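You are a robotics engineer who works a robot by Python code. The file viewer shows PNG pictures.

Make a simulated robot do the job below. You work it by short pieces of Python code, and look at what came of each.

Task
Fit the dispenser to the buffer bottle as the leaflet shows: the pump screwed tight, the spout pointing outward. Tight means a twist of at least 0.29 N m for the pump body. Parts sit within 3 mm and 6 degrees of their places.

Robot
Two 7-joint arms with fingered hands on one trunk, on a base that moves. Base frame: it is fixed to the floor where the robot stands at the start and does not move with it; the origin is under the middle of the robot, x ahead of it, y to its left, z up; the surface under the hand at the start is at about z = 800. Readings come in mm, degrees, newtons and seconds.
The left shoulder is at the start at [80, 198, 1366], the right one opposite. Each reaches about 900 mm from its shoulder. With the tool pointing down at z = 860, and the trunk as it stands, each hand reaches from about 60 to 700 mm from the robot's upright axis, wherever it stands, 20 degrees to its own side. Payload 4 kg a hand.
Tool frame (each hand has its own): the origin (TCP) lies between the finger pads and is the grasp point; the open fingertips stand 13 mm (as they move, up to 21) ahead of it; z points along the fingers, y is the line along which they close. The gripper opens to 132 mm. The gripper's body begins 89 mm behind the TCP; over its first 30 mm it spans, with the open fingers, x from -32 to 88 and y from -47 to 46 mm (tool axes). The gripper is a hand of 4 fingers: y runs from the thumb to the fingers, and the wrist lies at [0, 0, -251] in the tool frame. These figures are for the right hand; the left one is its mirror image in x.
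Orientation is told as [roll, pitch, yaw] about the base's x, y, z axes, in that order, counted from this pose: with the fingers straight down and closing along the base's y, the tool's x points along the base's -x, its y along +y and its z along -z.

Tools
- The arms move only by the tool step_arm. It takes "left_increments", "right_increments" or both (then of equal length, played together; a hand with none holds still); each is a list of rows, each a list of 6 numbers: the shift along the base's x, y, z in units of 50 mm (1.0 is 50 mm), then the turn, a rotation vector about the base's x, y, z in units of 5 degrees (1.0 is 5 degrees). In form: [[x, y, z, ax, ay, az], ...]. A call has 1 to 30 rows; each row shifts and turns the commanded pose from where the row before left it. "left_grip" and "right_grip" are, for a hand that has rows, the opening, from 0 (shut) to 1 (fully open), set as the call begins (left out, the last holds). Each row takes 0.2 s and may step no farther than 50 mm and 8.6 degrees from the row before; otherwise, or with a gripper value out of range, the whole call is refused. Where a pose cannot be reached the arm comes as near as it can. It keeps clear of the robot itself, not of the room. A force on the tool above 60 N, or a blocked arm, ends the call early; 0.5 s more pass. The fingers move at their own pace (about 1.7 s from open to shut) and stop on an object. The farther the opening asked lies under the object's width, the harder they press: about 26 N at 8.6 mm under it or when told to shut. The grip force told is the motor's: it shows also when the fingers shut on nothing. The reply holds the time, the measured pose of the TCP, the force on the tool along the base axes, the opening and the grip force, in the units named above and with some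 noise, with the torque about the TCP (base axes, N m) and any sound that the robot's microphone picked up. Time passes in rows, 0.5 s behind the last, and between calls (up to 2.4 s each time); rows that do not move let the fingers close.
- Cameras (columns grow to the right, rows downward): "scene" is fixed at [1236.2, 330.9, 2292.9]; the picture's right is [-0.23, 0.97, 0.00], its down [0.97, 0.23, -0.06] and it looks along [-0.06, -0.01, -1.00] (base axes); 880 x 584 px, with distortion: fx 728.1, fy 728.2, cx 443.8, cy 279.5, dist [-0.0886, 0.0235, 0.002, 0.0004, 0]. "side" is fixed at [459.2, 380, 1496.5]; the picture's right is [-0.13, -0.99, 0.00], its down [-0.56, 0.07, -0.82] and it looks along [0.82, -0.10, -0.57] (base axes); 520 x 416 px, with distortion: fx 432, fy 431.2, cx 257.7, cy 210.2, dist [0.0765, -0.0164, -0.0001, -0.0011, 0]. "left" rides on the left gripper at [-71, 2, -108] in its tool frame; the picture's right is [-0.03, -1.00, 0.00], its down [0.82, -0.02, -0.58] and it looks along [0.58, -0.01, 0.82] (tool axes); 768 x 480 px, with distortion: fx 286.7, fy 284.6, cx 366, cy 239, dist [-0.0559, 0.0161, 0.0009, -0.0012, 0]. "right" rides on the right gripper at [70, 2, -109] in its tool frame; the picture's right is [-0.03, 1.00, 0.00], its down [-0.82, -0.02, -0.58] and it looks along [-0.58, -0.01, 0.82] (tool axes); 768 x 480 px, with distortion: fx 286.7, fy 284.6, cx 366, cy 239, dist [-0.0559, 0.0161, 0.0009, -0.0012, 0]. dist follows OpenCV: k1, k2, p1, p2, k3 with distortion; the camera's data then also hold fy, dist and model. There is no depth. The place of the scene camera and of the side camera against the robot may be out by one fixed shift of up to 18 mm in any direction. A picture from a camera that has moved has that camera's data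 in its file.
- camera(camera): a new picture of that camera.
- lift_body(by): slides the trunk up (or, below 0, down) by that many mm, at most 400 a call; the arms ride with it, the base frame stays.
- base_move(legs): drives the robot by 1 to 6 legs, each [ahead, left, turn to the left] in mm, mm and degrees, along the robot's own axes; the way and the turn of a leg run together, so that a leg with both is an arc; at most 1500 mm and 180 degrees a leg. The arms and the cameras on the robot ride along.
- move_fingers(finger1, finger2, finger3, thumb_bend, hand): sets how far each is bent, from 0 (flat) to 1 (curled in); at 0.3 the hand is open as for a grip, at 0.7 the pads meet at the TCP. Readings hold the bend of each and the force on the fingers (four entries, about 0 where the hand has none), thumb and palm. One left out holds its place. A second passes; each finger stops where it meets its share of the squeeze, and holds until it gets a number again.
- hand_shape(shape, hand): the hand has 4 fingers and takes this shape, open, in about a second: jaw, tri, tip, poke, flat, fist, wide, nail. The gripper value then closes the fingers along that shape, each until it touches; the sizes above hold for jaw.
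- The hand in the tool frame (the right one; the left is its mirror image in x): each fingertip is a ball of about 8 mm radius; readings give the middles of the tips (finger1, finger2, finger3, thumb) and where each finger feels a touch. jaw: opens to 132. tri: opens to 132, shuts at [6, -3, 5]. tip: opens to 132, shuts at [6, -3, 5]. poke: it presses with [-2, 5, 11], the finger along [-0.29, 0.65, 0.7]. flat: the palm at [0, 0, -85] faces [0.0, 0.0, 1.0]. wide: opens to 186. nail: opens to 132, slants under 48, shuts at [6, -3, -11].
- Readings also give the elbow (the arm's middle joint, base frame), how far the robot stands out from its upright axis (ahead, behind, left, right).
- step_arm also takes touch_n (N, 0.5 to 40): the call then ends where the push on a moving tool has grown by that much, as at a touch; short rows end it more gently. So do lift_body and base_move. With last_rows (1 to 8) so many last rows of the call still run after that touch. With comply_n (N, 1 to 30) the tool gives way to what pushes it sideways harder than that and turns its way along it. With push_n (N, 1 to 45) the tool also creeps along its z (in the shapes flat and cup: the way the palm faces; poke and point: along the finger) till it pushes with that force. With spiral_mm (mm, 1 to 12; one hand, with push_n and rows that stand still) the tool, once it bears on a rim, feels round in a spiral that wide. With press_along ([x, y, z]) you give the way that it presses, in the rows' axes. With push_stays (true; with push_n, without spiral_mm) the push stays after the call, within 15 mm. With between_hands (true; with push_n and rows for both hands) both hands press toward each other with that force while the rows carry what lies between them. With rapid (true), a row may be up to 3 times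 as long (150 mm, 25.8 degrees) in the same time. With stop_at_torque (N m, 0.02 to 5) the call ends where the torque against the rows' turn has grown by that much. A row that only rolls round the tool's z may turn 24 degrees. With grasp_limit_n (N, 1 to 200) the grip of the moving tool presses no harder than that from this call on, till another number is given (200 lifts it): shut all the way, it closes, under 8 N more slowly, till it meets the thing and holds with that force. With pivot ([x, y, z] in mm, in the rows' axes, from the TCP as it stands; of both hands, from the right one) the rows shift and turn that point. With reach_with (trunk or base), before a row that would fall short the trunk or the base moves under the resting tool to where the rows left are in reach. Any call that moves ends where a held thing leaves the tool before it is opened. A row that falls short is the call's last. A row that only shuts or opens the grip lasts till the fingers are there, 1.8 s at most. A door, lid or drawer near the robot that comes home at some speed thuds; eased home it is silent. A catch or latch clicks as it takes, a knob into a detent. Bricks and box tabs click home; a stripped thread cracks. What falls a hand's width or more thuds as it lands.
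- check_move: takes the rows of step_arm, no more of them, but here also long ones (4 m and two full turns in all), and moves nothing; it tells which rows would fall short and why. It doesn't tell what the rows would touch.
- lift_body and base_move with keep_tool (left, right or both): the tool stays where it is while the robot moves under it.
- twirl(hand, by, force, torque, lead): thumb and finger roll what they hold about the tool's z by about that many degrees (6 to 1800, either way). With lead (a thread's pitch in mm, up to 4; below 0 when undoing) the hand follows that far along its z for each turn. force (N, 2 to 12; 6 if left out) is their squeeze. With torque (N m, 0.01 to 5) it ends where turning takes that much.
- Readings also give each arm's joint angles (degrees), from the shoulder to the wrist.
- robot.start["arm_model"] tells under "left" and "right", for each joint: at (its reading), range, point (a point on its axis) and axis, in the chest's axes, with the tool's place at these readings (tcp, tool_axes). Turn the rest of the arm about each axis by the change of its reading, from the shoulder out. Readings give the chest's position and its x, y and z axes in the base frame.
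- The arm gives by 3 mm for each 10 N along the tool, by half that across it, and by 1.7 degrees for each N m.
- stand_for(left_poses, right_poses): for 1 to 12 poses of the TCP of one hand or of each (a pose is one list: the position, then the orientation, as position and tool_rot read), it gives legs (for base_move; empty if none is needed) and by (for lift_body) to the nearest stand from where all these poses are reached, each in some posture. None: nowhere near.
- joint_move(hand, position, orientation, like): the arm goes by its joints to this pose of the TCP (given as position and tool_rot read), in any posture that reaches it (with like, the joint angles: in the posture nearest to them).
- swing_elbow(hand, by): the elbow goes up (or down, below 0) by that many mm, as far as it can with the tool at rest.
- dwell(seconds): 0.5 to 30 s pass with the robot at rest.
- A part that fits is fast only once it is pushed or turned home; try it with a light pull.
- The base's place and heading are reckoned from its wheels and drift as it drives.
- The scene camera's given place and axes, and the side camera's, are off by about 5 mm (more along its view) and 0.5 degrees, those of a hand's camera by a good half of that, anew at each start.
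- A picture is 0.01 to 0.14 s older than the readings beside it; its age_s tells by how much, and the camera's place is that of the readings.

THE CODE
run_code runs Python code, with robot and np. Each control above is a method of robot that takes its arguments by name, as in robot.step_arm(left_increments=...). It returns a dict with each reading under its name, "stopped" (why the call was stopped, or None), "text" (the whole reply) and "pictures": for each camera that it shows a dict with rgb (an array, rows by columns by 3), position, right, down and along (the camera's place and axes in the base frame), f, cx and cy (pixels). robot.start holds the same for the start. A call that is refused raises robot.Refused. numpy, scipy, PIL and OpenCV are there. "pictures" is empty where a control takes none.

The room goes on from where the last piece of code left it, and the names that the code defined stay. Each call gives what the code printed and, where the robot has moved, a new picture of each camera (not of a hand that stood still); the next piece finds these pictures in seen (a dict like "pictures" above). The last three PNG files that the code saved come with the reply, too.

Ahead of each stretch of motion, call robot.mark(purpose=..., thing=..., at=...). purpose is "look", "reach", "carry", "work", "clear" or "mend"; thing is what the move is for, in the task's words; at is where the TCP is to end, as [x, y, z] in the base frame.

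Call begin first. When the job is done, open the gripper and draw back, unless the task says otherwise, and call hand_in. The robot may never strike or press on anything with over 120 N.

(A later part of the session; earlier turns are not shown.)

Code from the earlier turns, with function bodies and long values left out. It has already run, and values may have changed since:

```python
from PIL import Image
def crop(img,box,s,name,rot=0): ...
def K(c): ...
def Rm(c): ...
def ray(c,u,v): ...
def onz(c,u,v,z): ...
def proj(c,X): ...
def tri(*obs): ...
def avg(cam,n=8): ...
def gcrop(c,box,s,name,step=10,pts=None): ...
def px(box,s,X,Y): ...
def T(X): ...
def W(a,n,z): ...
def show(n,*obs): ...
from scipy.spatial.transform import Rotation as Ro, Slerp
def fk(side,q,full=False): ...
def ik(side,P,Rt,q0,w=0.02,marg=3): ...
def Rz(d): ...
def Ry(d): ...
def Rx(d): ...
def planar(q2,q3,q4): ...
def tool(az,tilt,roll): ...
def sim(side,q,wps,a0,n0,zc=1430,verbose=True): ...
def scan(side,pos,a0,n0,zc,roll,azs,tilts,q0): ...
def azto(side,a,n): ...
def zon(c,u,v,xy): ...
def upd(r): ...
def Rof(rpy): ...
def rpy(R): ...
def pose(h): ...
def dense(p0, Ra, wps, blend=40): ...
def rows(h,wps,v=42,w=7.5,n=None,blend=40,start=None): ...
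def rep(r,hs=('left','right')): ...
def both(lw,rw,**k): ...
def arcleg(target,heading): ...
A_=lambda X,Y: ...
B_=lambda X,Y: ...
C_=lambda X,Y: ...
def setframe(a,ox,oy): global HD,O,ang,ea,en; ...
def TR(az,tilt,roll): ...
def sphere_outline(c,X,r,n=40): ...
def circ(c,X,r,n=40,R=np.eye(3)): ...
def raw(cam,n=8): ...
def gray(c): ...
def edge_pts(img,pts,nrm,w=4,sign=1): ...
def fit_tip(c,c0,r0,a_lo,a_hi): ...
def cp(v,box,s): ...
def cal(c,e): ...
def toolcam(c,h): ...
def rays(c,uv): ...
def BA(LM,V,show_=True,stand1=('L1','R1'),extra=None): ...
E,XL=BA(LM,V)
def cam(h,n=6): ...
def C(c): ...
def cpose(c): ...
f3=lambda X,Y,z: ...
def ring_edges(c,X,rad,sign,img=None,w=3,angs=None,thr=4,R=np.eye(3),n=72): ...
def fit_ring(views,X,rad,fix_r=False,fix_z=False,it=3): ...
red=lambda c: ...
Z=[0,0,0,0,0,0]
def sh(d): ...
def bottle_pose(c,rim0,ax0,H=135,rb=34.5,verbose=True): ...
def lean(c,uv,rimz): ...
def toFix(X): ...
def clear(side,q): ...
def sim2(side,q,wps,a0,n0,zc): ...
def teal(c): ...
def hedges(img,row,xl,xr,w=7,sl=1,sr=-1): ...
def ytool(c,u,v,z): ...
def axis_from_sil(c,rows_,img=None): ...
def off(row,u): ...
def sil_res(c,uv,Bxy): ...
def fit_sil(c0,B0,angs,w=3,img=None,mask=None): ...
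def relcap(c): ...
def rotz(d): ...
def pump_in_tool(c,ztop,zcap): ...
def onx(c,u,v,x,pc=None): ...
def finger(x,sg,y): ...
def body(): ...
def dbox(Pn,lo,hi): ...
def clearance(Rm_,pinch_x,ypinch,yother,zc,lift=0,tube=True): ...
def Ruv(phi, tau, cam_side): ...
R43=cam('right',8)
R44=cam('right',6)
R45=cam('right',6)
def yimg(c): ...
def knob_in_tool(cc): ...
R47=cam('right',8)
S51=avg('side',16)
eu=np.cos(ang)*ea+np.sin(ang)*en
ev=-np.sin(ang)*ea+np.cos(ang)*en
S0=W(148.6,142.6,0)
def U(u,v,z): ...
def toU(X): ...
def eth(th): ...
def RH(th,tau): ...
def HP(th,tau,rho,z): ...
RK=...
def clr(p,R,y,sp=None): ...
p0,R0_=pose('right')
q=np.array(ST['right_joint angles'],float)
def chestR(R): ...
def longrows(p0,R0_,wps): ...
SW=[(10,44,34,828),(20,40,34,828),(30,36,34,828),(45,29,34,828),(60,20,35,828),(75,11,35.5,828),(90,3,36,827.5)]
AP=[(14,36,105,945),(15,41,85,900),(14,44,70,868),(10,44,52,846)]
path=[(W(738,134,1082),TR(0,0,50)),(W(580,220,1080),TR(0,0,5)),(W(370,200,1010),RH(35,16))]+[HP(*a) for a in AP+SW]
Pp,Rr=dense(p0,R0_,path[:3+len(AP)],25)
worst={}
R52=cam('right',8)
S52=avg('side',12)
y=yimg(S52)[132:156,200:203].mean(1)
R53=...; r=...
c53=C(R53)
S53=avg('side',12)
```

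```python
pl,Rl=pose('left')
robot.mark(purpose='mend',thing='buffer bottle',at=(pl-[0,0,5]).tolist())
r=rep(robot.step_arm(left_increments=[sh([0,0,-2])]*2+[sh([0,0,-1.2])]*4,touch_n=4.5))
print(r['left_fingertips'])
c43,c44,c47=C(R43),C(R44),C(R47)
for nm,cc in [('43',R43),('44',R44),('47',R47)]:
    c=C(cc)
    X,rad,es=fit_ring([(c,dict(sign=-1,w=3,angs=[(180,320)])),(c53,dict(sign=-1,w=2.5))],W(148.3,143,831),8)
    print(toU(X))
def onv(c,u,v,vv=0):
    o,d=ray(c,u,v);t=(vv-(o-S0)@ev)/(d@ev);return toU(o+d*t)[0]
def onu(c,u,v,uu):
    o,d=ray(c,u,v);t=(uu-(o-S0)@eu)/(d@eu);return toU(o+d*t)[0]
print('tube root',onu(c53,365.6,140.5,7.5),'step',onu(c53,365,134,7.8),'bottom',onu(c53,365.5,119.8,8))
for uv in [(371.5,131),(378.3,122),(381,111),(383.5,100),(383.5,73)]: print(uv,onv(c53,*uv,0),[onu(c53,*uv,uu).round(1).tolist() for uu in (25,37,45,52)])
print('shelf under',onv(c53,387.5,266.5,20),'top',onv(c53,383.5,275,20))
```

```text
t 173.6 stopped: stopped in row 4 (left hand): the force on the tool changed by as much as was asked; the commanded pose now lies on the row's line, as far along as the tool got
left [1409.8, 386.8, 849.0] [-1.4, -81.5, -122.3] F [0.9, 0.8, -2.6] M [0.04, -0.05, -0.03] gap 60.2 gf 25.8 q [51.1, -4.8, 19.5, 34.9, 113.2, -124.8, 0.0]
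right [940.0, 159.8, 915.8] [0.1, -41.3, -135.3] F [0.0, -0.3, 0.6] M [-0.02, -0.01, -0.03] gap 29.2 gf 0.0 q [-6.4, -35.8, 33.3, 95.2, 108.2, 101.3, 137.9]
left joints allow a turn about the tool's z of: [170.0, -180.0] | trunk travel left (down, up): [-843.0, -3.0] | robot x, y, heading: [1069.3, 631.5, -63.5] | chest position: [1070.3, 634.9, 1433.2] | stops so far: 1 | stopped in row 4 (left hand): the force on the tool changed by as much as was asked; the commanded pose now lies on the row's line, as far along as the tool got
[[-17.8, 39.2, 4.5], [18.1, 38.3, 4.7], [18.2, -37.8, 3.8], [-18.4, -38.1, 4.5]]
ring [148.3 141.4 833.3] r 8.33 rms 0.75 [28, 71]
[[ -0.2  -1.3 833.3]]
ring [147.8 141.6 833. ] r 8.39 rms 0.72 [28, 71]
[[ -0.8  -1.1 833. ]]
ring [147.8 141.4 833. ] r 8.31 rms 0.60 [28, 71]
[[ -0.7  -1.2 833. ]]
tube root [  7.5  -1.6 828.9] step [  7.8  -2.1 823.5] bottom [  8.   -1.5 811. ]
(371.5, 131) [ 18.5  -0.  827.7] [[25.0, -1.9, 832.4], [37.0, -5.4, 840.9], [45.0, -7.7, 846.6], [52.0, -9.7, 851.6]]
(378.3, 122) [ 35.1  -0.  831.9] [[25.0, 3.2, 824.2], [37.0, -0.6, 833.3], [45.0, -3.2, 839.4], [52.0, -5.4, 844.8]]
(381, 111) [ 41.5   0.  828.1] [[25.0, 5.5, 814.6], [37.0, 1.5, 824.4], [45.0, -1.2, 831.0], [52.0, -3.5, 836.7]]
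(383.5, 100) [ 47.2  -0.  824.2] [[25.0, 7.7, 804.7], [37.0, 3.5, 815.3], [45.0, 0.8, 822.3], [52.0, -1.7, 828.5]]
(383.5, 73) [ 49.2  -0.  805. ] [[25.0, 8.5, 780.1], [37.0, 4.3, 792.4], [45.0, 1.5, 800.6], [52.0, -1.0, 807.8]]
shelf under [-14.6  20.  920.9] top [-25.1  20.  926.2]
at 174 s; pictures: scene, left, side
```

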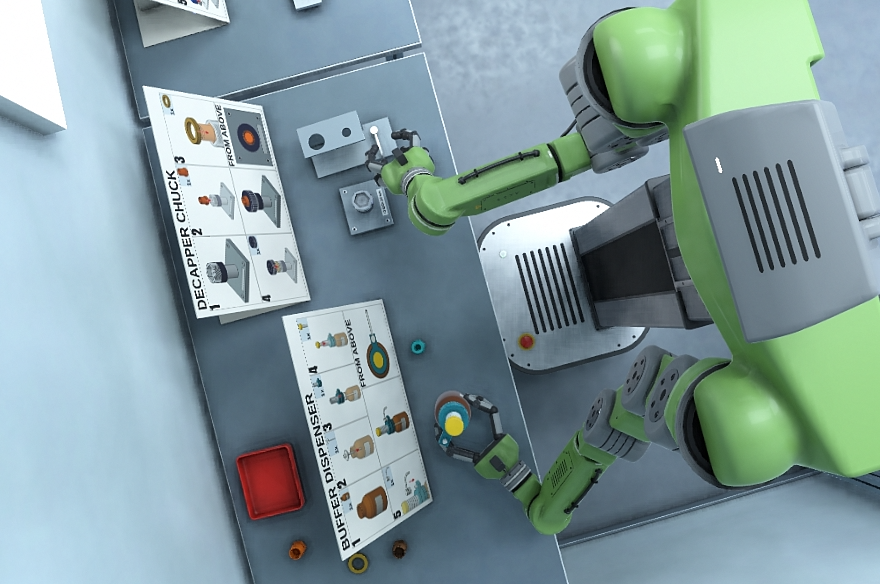

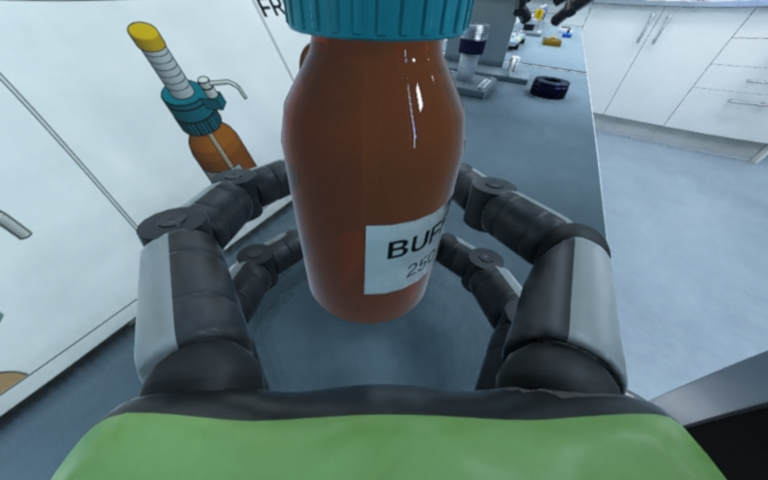

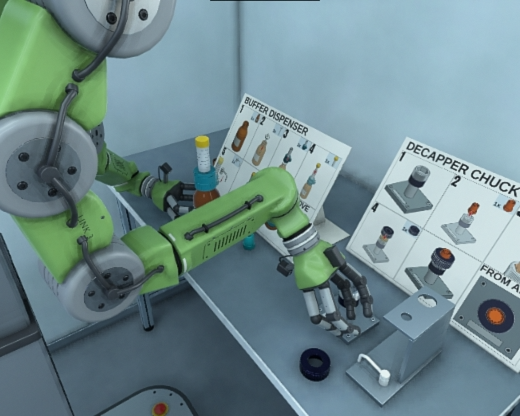

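```python
c45=C(R45)
for uv,z in [((336,77),833),((352,74.2),829),((370,73.3),831),((392,72.3),833),((405,70.8),828),((411.5,69.3),818)]:
    print(uv,toU(onz(c45,*uv,z))[0])
print('53 socket top',onu(c53,363.3,150.8,toU(onz(c45,336,77,833))[0][0]))
# side camera, shifted so that the socket top agrees
Xs=U(-0.5,-1.2,833);o,d=ray(S51,384.3,373.2);shift=Xs-(o+d*((Xs-o)@d));Ss=dict(S51);Ss['position']=S51['position']+shift;print(shift)
for uv in [(380,370.7),(373,363.6),(366.3,356.8),(360.7,354.6),(358.4,360.6)]: print(uv,onv(Ss,*uv,-1.2))
gcrop(cam('left',6),(130,50,270,160),7,'a.png')
```

```text
(336, 77) [  1.5   0.9 833. ]
(352, 74.2) [ 12.2   0.3 829. ]
(370, 73.3) [ 24.3   0.5 831. ]
(392, 72.3) [ 38.9   0.6 833. ]
(405, 70.8) [ 48.1   0.7 828. ]
(411.5, 69.3) [ 53.9   0.9 818. ]
53 socket top [  1.5  -2.  834.2]
[-2.5  3.5 -3.1]
(380, 370.7) [  8.2  -1.2 829.9]
(373, 363.6) [ 24.   -1.2 831.7]
(366.3, 356.8) [ 39.5  -1.2 833.6]
(360.7, 354.6) [ 51.4  -1.2 826.8]
(358.4, 360.6) [ 53.7  -1.2 807.2]
at 174 s; pictures: a.png
```

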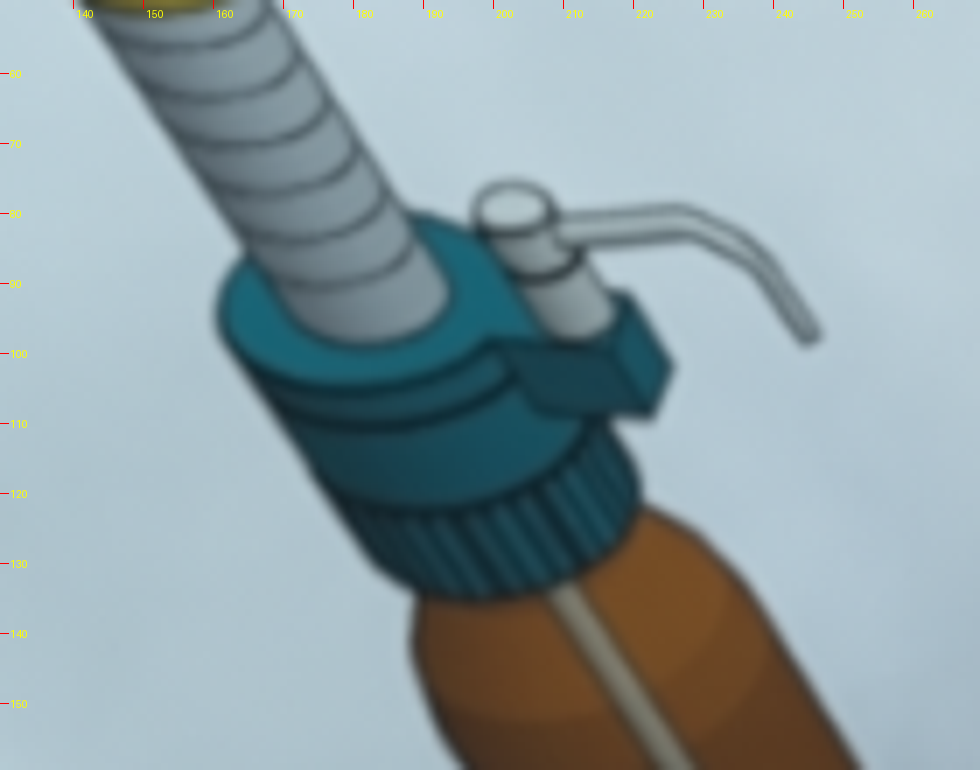

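```python
S0=U(-0.6,-1.2,0)
TUBE=np.array([[u,0,np.interp(u,[8,40,51.5,53.7],[829,834,827.5,808])-2.5] for u in list(np.arange(9,52,2.5))+[52,52.5,53,53.5,53.7]])
RK['shelf']=([-23,21,919],[40,141,928.5]);RK['wall']=([-23,21,800],[-13.5,141,928]);RK['base']=([-26,-35,790],[55,145,811])
SW=[(9,44,34,832),(20,40,34,832),(30,36,34,832),(45,29,34,832),(60,20,35,832),(75,10,35.5,831.5),(90,-1,36,831)]
AP2=[(13,44,70,871),(9,44,52,850)]
for a in AP2+SW: print(a,clr(*HP(*a),22.3,0 if a[0]<=13 else None))
wps=[HP(*a) for a in AP2+SW[:1]]
p1,R1=pose('right');Pp,Rr=dense(p1,R1,wps,10);worst={}
for i in range(0,len(Pp),3):
    for k,v in clr(Pp[i],Rr[i].as_matrix(),22.3,0).items(): worst[k]=min(worst.get(k,1e9),v)
print(worst)
rw=rows('right',wps,v=14,w=4,blend=10);ck=robot.check_move(right_increments=rw);print(len(rw),ck['text'])
assert 'every row is in reach' in ck['text'] and min(worst.values())>3
robot.mark(purpose='reach',thing='spout',at=wps[-1][0].tolist())
r=rep(robot.step_arm(right_increments=rw))
R54=cam('right',8);p,R=cpose(R54);print(toU(p),toU(wps[-1][0]),clear('right',np.array(r['right_joint angles'])),r['right_finger forces'])
Image.fromarray(R54['rgb']).resize((1536,960),Image.BICUBIC).save('a.png')
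S54=avg('side',12);gcrop(S54,(300,290,430,410),8,'b.png')
```

```text
(13, 44, 70, 871) {'base': 51.9, 'wall': 53.5, 'shelf': 13.7, 'table': 59.3, 'chuck': 54.4, 'chuck2': 13.5, 'ring': 37.0, 'socket': 66.3, 'tube': 37.2}
(9, 44, 52, 850) {'base': 30.3, 'wall': 34.2, 'shelf': 14.0, 'table': 38.3, 'chuck': 45.2, 'chuck2': 12.5, 'ring': 25.4, 'socket': 40.5, 'tube': 13.7}
(9, 44, 34, 832) {'base': 12.3, 'wall': 16.3, 'shelf': 12.4, 'table': 20.3, 'chuck': 42.6, 'chuck2': 12.9, 'ring': 24.5, 'socket': 19.6, 'tube': 5.1}
(20, 40, 34, 832) {'base': 12.3, 'wall': 18.6, 'shelf': 11.6, 'table': 20.3, 'chuck': 41.1, 'chuck2': 33.1, 'ring': 33.7, 'socket': 17.7}
(30, 36, 34, 832) {'base': 12.3, 'wall': 20.5, 'shelf': 11.1, 'table': 20.3, 'chuck': 41.2, 'chuck2': 41.2, 'ring': 42.9, 'socket': 15.9}
(45, 29, 34, 832) {'base': 12.3, 'wall': 23.1, 'shelf': 12.1, 'table': 20.3, 'chuck': 46.2, 'chuck2': 55.6, 'ring': 34.9, 'socket': 12.8}
(60, 20, 35, 832) {'base': 12.3, 'wall': 24.5, 'shelf': 13.2, 'table': 20.3, 'chuck': 55.5, 'chuck2': 67.1, 'ring': 27.8, 'socket': 9.3}
(75, 10, 35.5, 831.5) {'base': 11.8, 'wall': 18.1, 'shelf': 12.6, 'table': 19.8, 'chuck': 62.9, 'chuck2': 70.8, 'ring': 26.2, 'socket': 6.2}
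(90, -1, 36, 831) {'base': 10.7, 'wall': 4.8, 'shelf': 4.8, 'table': 18.7, 'chuck': 60.0, 'chuck2': 72.6, 'ring': 30.4, 'socket': 5.6}
{'base': 13.7, 'wall': 17.7, 'shelf': 11.9, 'table': 21.7, 'chuck': 42.7, 'chuck2': 10.6, 'ring': 24.4, 'socket': 21.1, 'tube': 4.6}
8 every row is in reach
right fingertips at the last pose, as now bent (base frame): [[927.0, 113.0, 835.0], [907.0, 96.0, 859.0], [879.0, 132.0, 859.0], [899.0, 148.0, 834.0]]
t 176.1 stopped: None
left [1408.9, 386.5, 850.9] [-1.7, -81.6, -122.0] F [-0.8, -0.4, -3.4] M [0.04, 0.0, -0.01] gap 60.2 gf 26.3 q [51.1, -5.4, 20.0, 35.3, 113.5, -125.1, 0.5]
right [906.2, 124.9, 850.3] [-0.3, -43.8, -141.3] F [-0.2, 0.5, -0.2] M [-0.01, 0.03, 0.03] gap 29.2 gf 0.1 q [1.2, -23.4, 24.2, 80.9, 109.4, 89.3, 149.8]
right joints allow a turn about the tool's z of: [20.0, -340.0] | trunk travel left (down, up): [-843.0, -3.0] | robot x, y, heading: [1069.3, 631.5, -63.5] | chest position: [1070.1, 634.7, 1433.2] | stops so far: 1
[[ 25.5  -3.3 848.9]] [[ 24.2  -3.8 848.1]] 40.65826213488024 [0.0, 0.0, 0.0, 0.0, 0.1, 0.0]
at 176 s; pictures: scene, right, side, a.png, b.png
```

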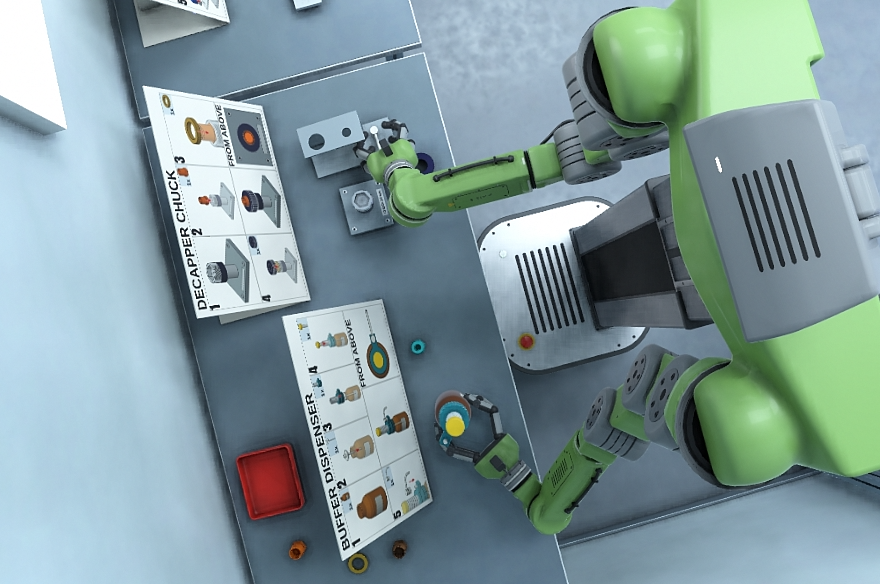

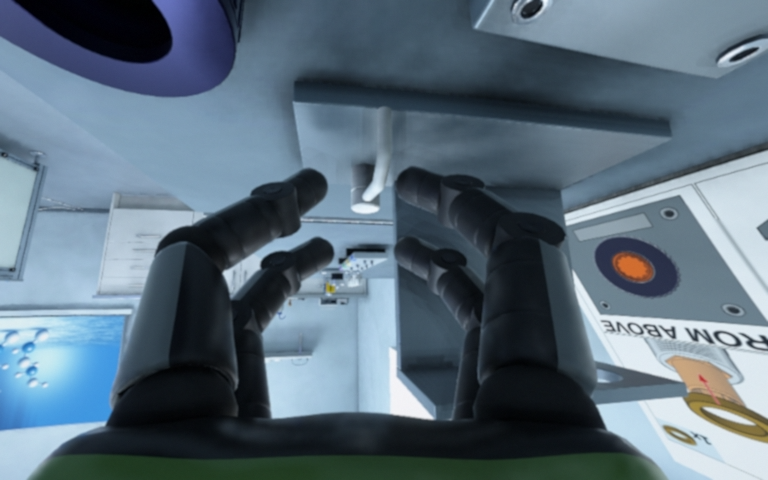

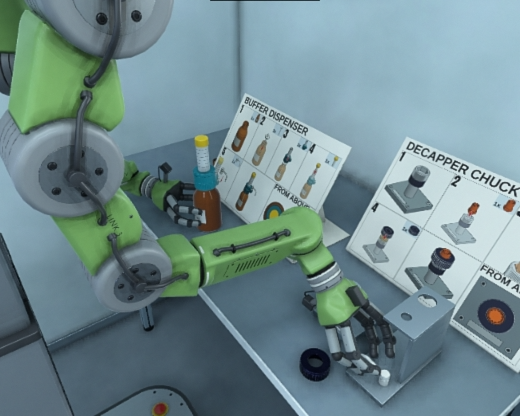

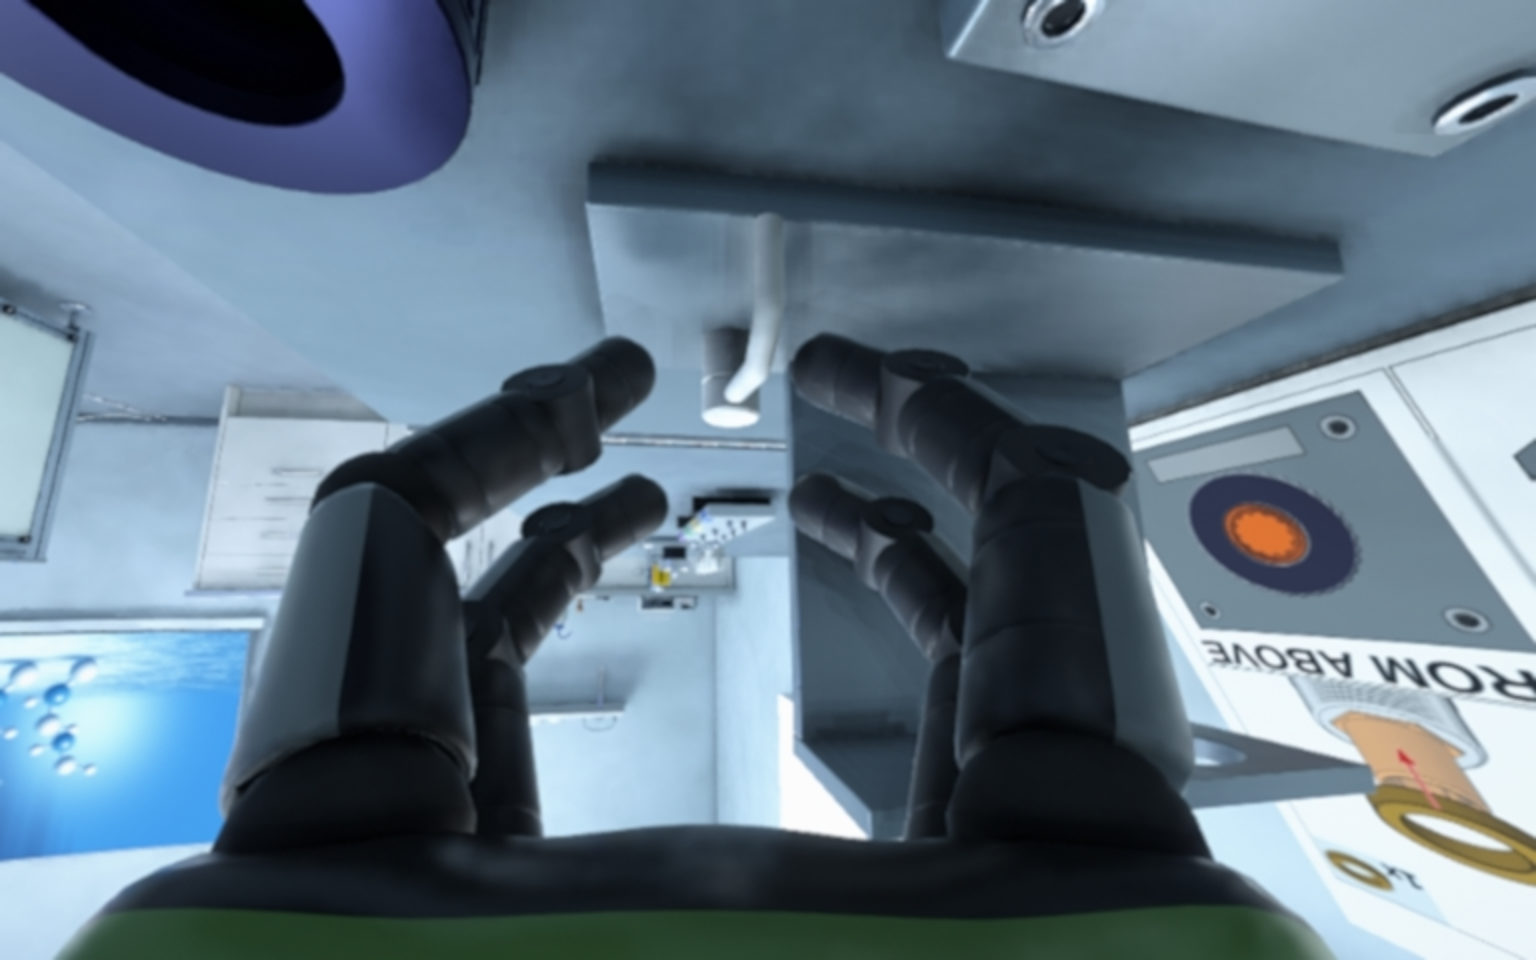

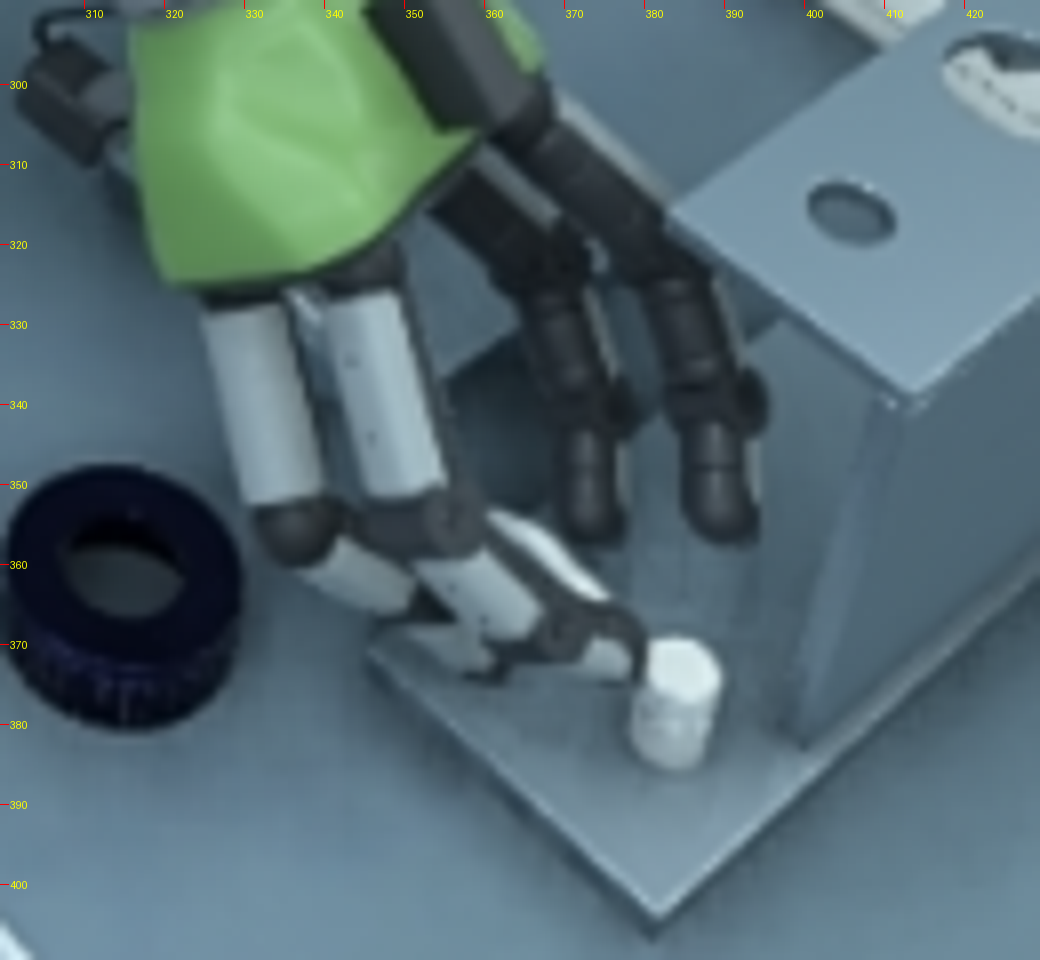

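```python
wps=[HP(*a) for a in SW[1:-1]+[(90,1,37,831.5)]]
pc,Rc=cpose(R54)
rw=rows('right',wps,v=10,w=6,blend=15,start=(pc,Rc));ck=robot.check_move(right_increments=rw);print(len(rw),ck['text'])
assert 'every row is in reach' in ck['text']
robot.mark(purpose='work',thing='spout',at=wps[-1][0].tolist())
r=rep(robot.step_arm(right_increments=rw,touch_n=5))
R55=cam('right',8);p,R=cpose(R55);print(toU(p),toU(wps[-1][0]),clear('right',np.array(r['right_joint angles'])),r['right_finger forces'],r.get('right_touch'))
Image.fromarray(R55['rgb']).resize((1536,960),Image.BICUBIC).save('a.png')
S55=avg('side',12);gcrop(S55,(310,290,440,416),8,'b.png')
```

```text
17 every row is in reach
right fingertips at the last pose, as now bent (base frame): [[886.0, 152.0, 833.0], [904.0, 121.0, 834.0], [864.0, 99.0, 834.0], [848.0, 131.0, 833.0]]
t 179.9 stopped: None
left [1409.0, 386.4, 850.7] [-1.6, -81.6, -122.1] F [0.4, -0.3, -3.6] M [0.03, -0.06, -0.02] gap 60.2 gf 25.9 q [51.2, -5.3, 19.9, 35.2, 113.5, -125.1, 0.5]
right [875.4, 125.5, 837.1] [0.1, -0.7, -60.9] F [0.0, 1.0, -0.9] M [0.0, -0.04, -0.02] gap 29.2 gf 0.1 q [35.4, -17.4, 39.7, 66.6, 146.3, 107.3, 17.7]
right joints allow a turn about the tool's z of: [150.0, -190.0] | trunk travel left (down, up): [-843.0, -3.0] | robot x, y, heading: [1069.3, 631.5, -63.6] | chest position: [1070.5, 633.9, 1433.2] | stops so far: 1
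[[ -0.7 -19.7 837.2]] [[  0.  -19.1 836.8]] 63.995624046360476 [0.0, 0.0, 0.1, 0.0, 0.0, 0.0] None
at 180 s; pictures: scene, right, side, a.png, b.png
```

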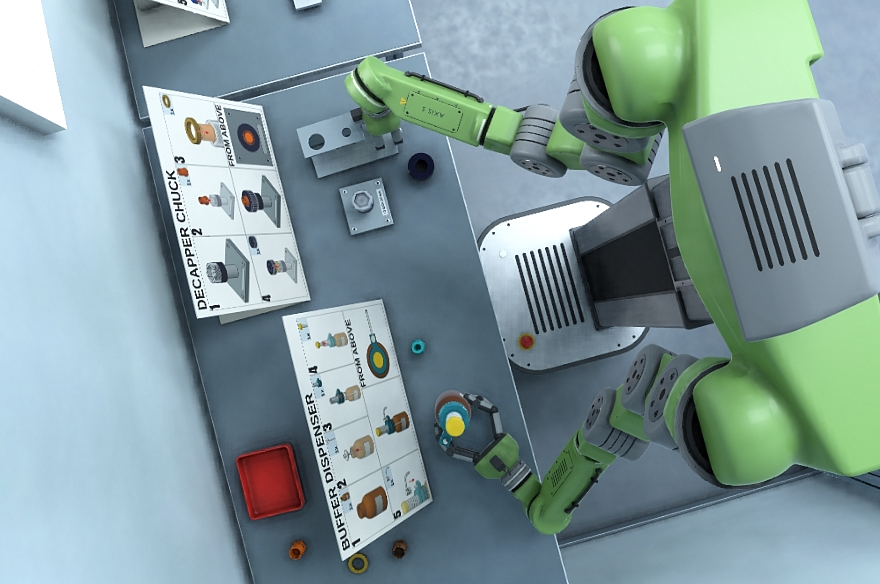

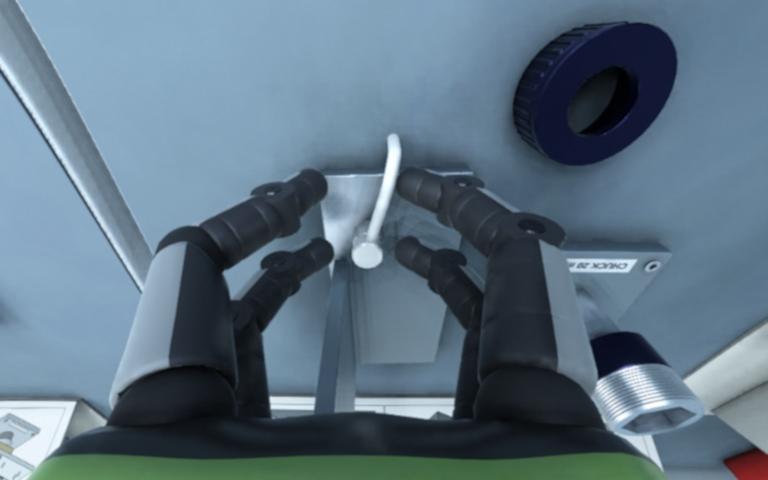

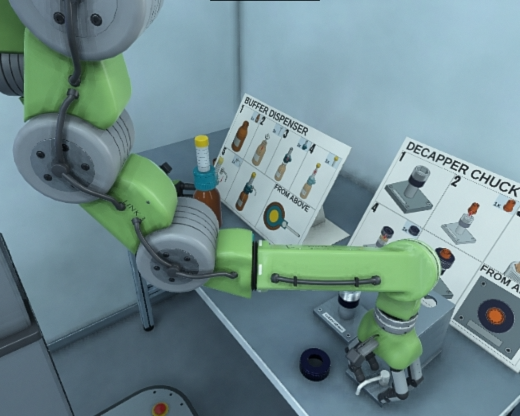

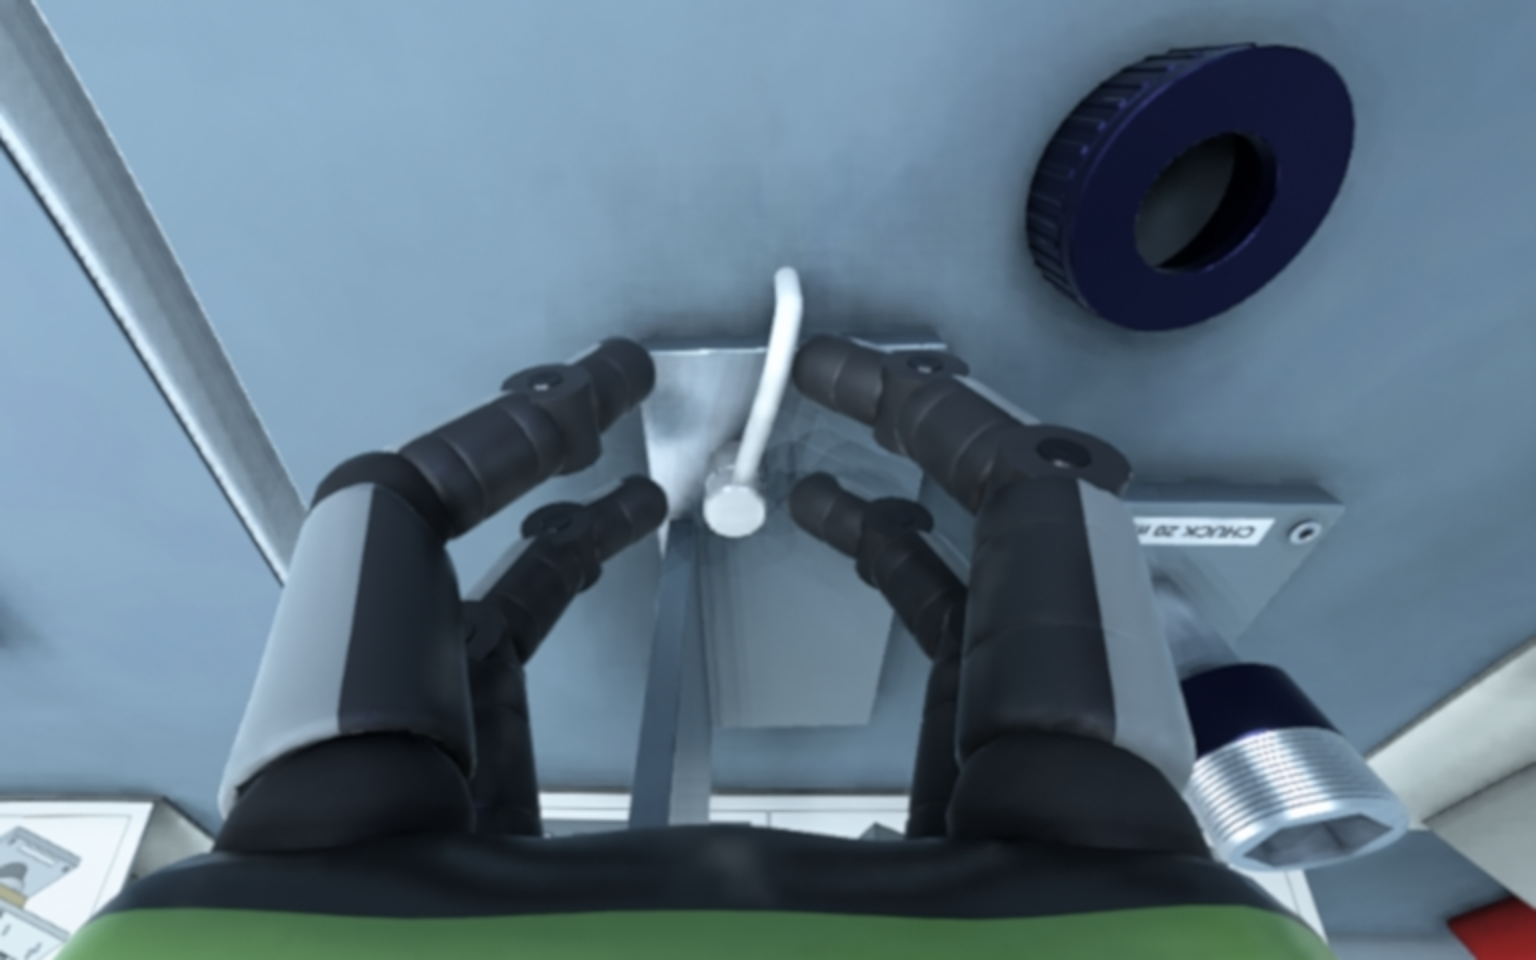

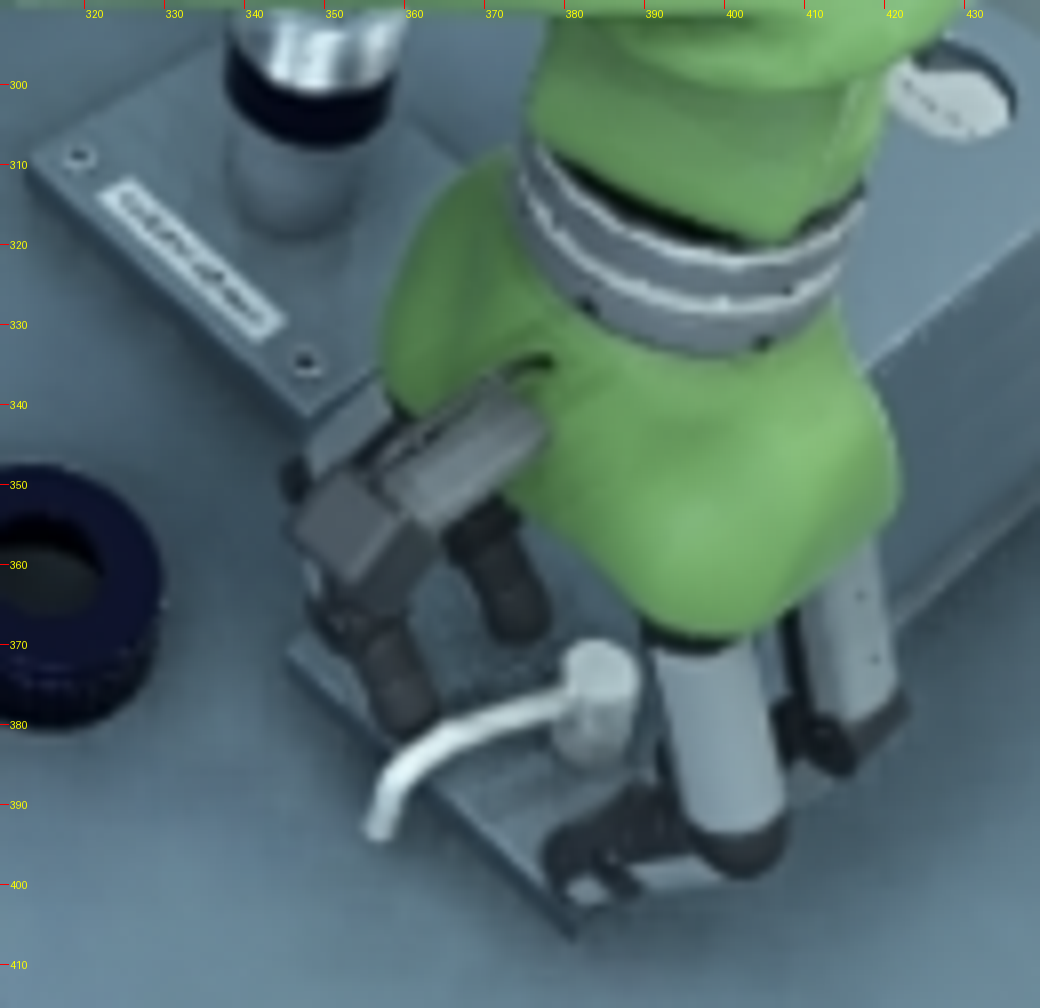

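```python
gcrop(R55,(335,125,415,285),6.5,'a.png',step=5)
c55=C(R55);c54=C(R54);p,R=cpose(R55)
X,rad,es=fit_ring([(c55,dict(sign=-1,w=2.5,angs=[(170,370)])),(c54,dict(sign=-1,w=2,angs=[(190,350)]))],U(0,0,833),8.2)
print(toU(X),R.T@(X-p))
for z in [832,833,834,835]:
    X,rad,es=fit_ring([(c55,dict(sign=-1,w=2.5,angs=[(170,370)]))],U(0,0,z),8.2,fix_z=True);print(toU(X),R.T@(X-p))
gcrop(R54,(340,150,400,225),13,'b.png',step=5)
print(r['right_fingertips'])
for t in [(18,22.3,5),(18,-22,5),(-18,23,5),(-18,-22.3,5)]: print(t,proj(c55,p+R@np.array(t)))
```

```text
ring [148.8 142.9 832.9] r 7.32 rms 0.39 [40, 36]
[[  0.8   1.5 832.9]] [-21.1   1.6   4.5]
ring [148.8 143.2 832. ] r 7.69 rms 0.15 [40]
[[  0.8   1.8 832. ]] [-21.5   1.6   5.5]
ring [148.8 142.4 833. ] r 7.62 rms 0.15 [40]
[[  0.8   1.  833. ]] [-20.7   1.6   4.5]
ring [148.8 141.6 834. ] r 7.55 rms 0.15 [40]
[[  0.8   0.2 834. ]] [-19.9   1.6   3.4]
ring [148.8 140.8 835. ] r 7.49 rms 0.16 [40]
[[  0.9  -0.6 835. ]] [-19.1   1.6   2.4]
[[17.1, 22.0, 5.0], [-18.7, 23.4, 4.5], [-18.9, -22.3, 6.0], [18.4, -21.6, 4.9]]
(18, 22.3, 5) [413.4 184.9]
(18, -22, 5) [310.2 186.7]
(-18, 23, 5) [409.5 251.1]
(-18, -22.3, 5) [319.  252.4]
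at 180 s; pictures: a.png, b.png
```

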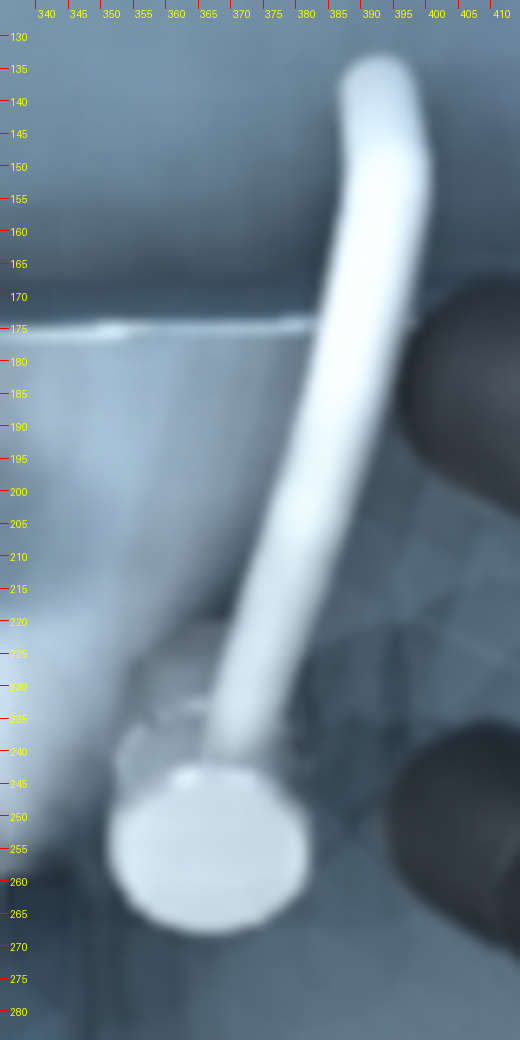

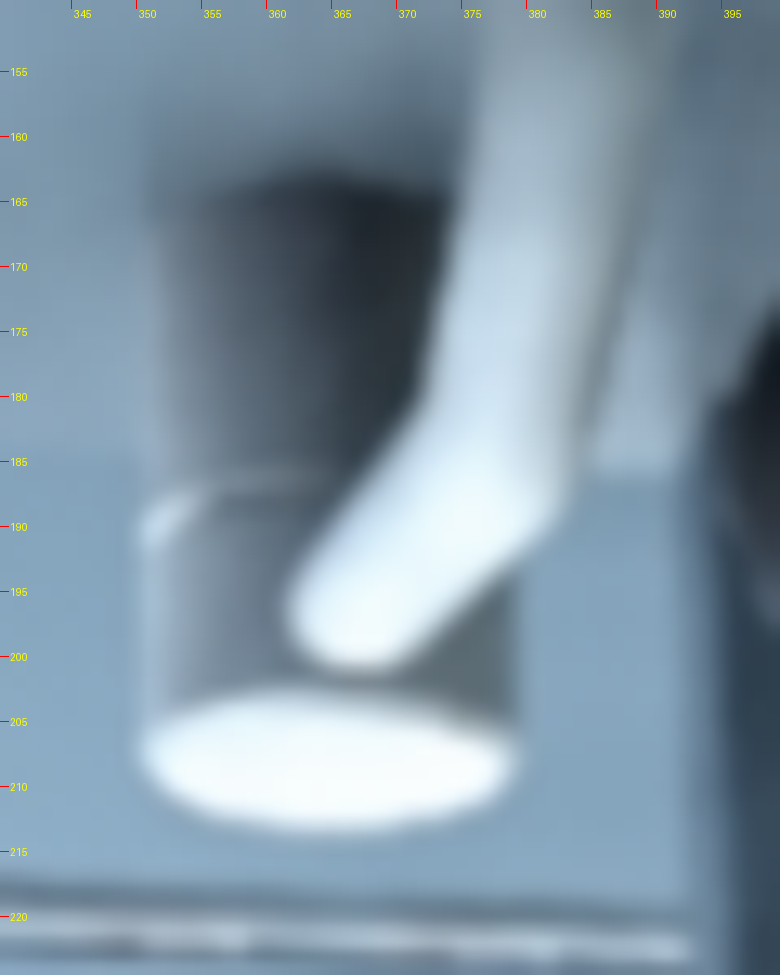

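```python
Xsock=p+R@np.array([-20.4,1.6,4.2]);print(toU(Xsock))
Rg=RH(90,-0.8)
pg=Xsock-Rg@np.array([-18.6,0.5,1.7])
print(toU(pg),toU(p),clr(pg,Rg,22),clr(pg,Rg,14))
d=pg-p;rv=np.degrees(Ro.from_matrix(Rg@R.T).as_rotvec());print(d,rv)
row=[*(d/50/2),*(rv/5/2)]
robot.mark(purpose='reach',thing='spout',at=pg.tolist())
r=rep(robot.step_arm(right_increments=[row,row]),('right',))
R56=cam('right',6);p,R=cpose(R56);print(toU(p))
X,rad,es=fit_ring([(C(R56),dict(sign=-1,w=2.5,angs=[(170,370)]))],Xsock,7.6,fix_z=True);print(toU(X),R.T@(X-p))
r=rep(robot.step_arm(right_increments=[Z],right_grip=0,grasp_limit_n=10),('right',))
print(r['right_fingertips'],r['right_finger forces'],r.get('right_touch'))
R57=cam('right',8);p,R=cpose(R57);print(toU(p))
gcrop(R57,(300,115,430,290),6,'a.png',step=5)
S57=avg('side',12);gcrop(S57,(340,340,430,416),11,'b.png')
```

```text
[[  0.8   0.7 833.3]]
[[  0.3 -17.9 835.2]] [[ -0.7 -19.7 837.2]] {'base': 10.3, 'wall': 5.1, 'shelf': 5.1, 'table': 18.3, 'chuck': 59.7, 'chuck2': 72.5, 'ring': 30.1, 'socket': 5.0} {'base': 10.3, 'wall': 5.1, 'shelf': 5.1, 'table': 18.3, 'chuck': 65.7, 'chuck2': 76.0, 'ring': 36.1, 'socket': -3.0}
[ 1.8 -1.2 -2. ] [1.2 0.8 0.3]
t 180.6 stopped: None
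right [876.8, 124.6, 835.6] [0.2, 0.3, -60.4] F [-0.4, -0.2, 1.0] M [0.01, -0.05, 0.0] gap 29.2 gf 0.1 q [34.8, -16.3, 39.5, 65.4, 145.6, 107.8, 17.6]
right joints allow a turn about the tool's z of: [150.0, -190.0] | trunk travel left (down, up): [-843.0, -3.0] | robot x, y, heading: [1069.3, 631.5, -63.5] | chest position: [1070.6, 633.8, 1433.2] | stops so far: 1
[[ -1.2 -17.9 835.3]]
ring [147.3 141.5 833.3] r 7.74 rms 0.20 [40]
[[ -0.7   0.1 833.3]] [-18.    0.5   2. ]
t 182.4 stopped: None
right [877.1, 124.7, 835.7] [0.2, 0.3, -60.4] F [0.2, -0.2, 0.2] M [0.0, -0.02, 0.02] gap 6.5 gf 10.4 q [34.8, -16.3, 39.5, 65.4, 145.7, 107.8, 17.6]
right joints allow a turn about the tool's z of: [150.0, -190.0] | trunk travel left (down, up): [-843.0, -3.0] | robot x, y, heading: [1069.3, 631.5, -63.5] | chest position: [1070.7, 633.8, 1433.2] | stops so far: 1
[[17.5, 9.7, 3.6], [-18.5, 13.6, 4.7], [-18.1, -13.1, 5.3], [18.4, -6.4, 4.0]] [7.2, 9.5, 10.2, 0.0, 6.8, 0.0] [[17.1, 5.5, 2.0], [-19.3, 7.3, 5.0], [-18.2, -8.6, 4.7], [17.5, -0.5, 1.9]]
[[ -1.  -17.8 835.3]]
at 182 s; pictures: scene, right, side, a.png, b.png
```

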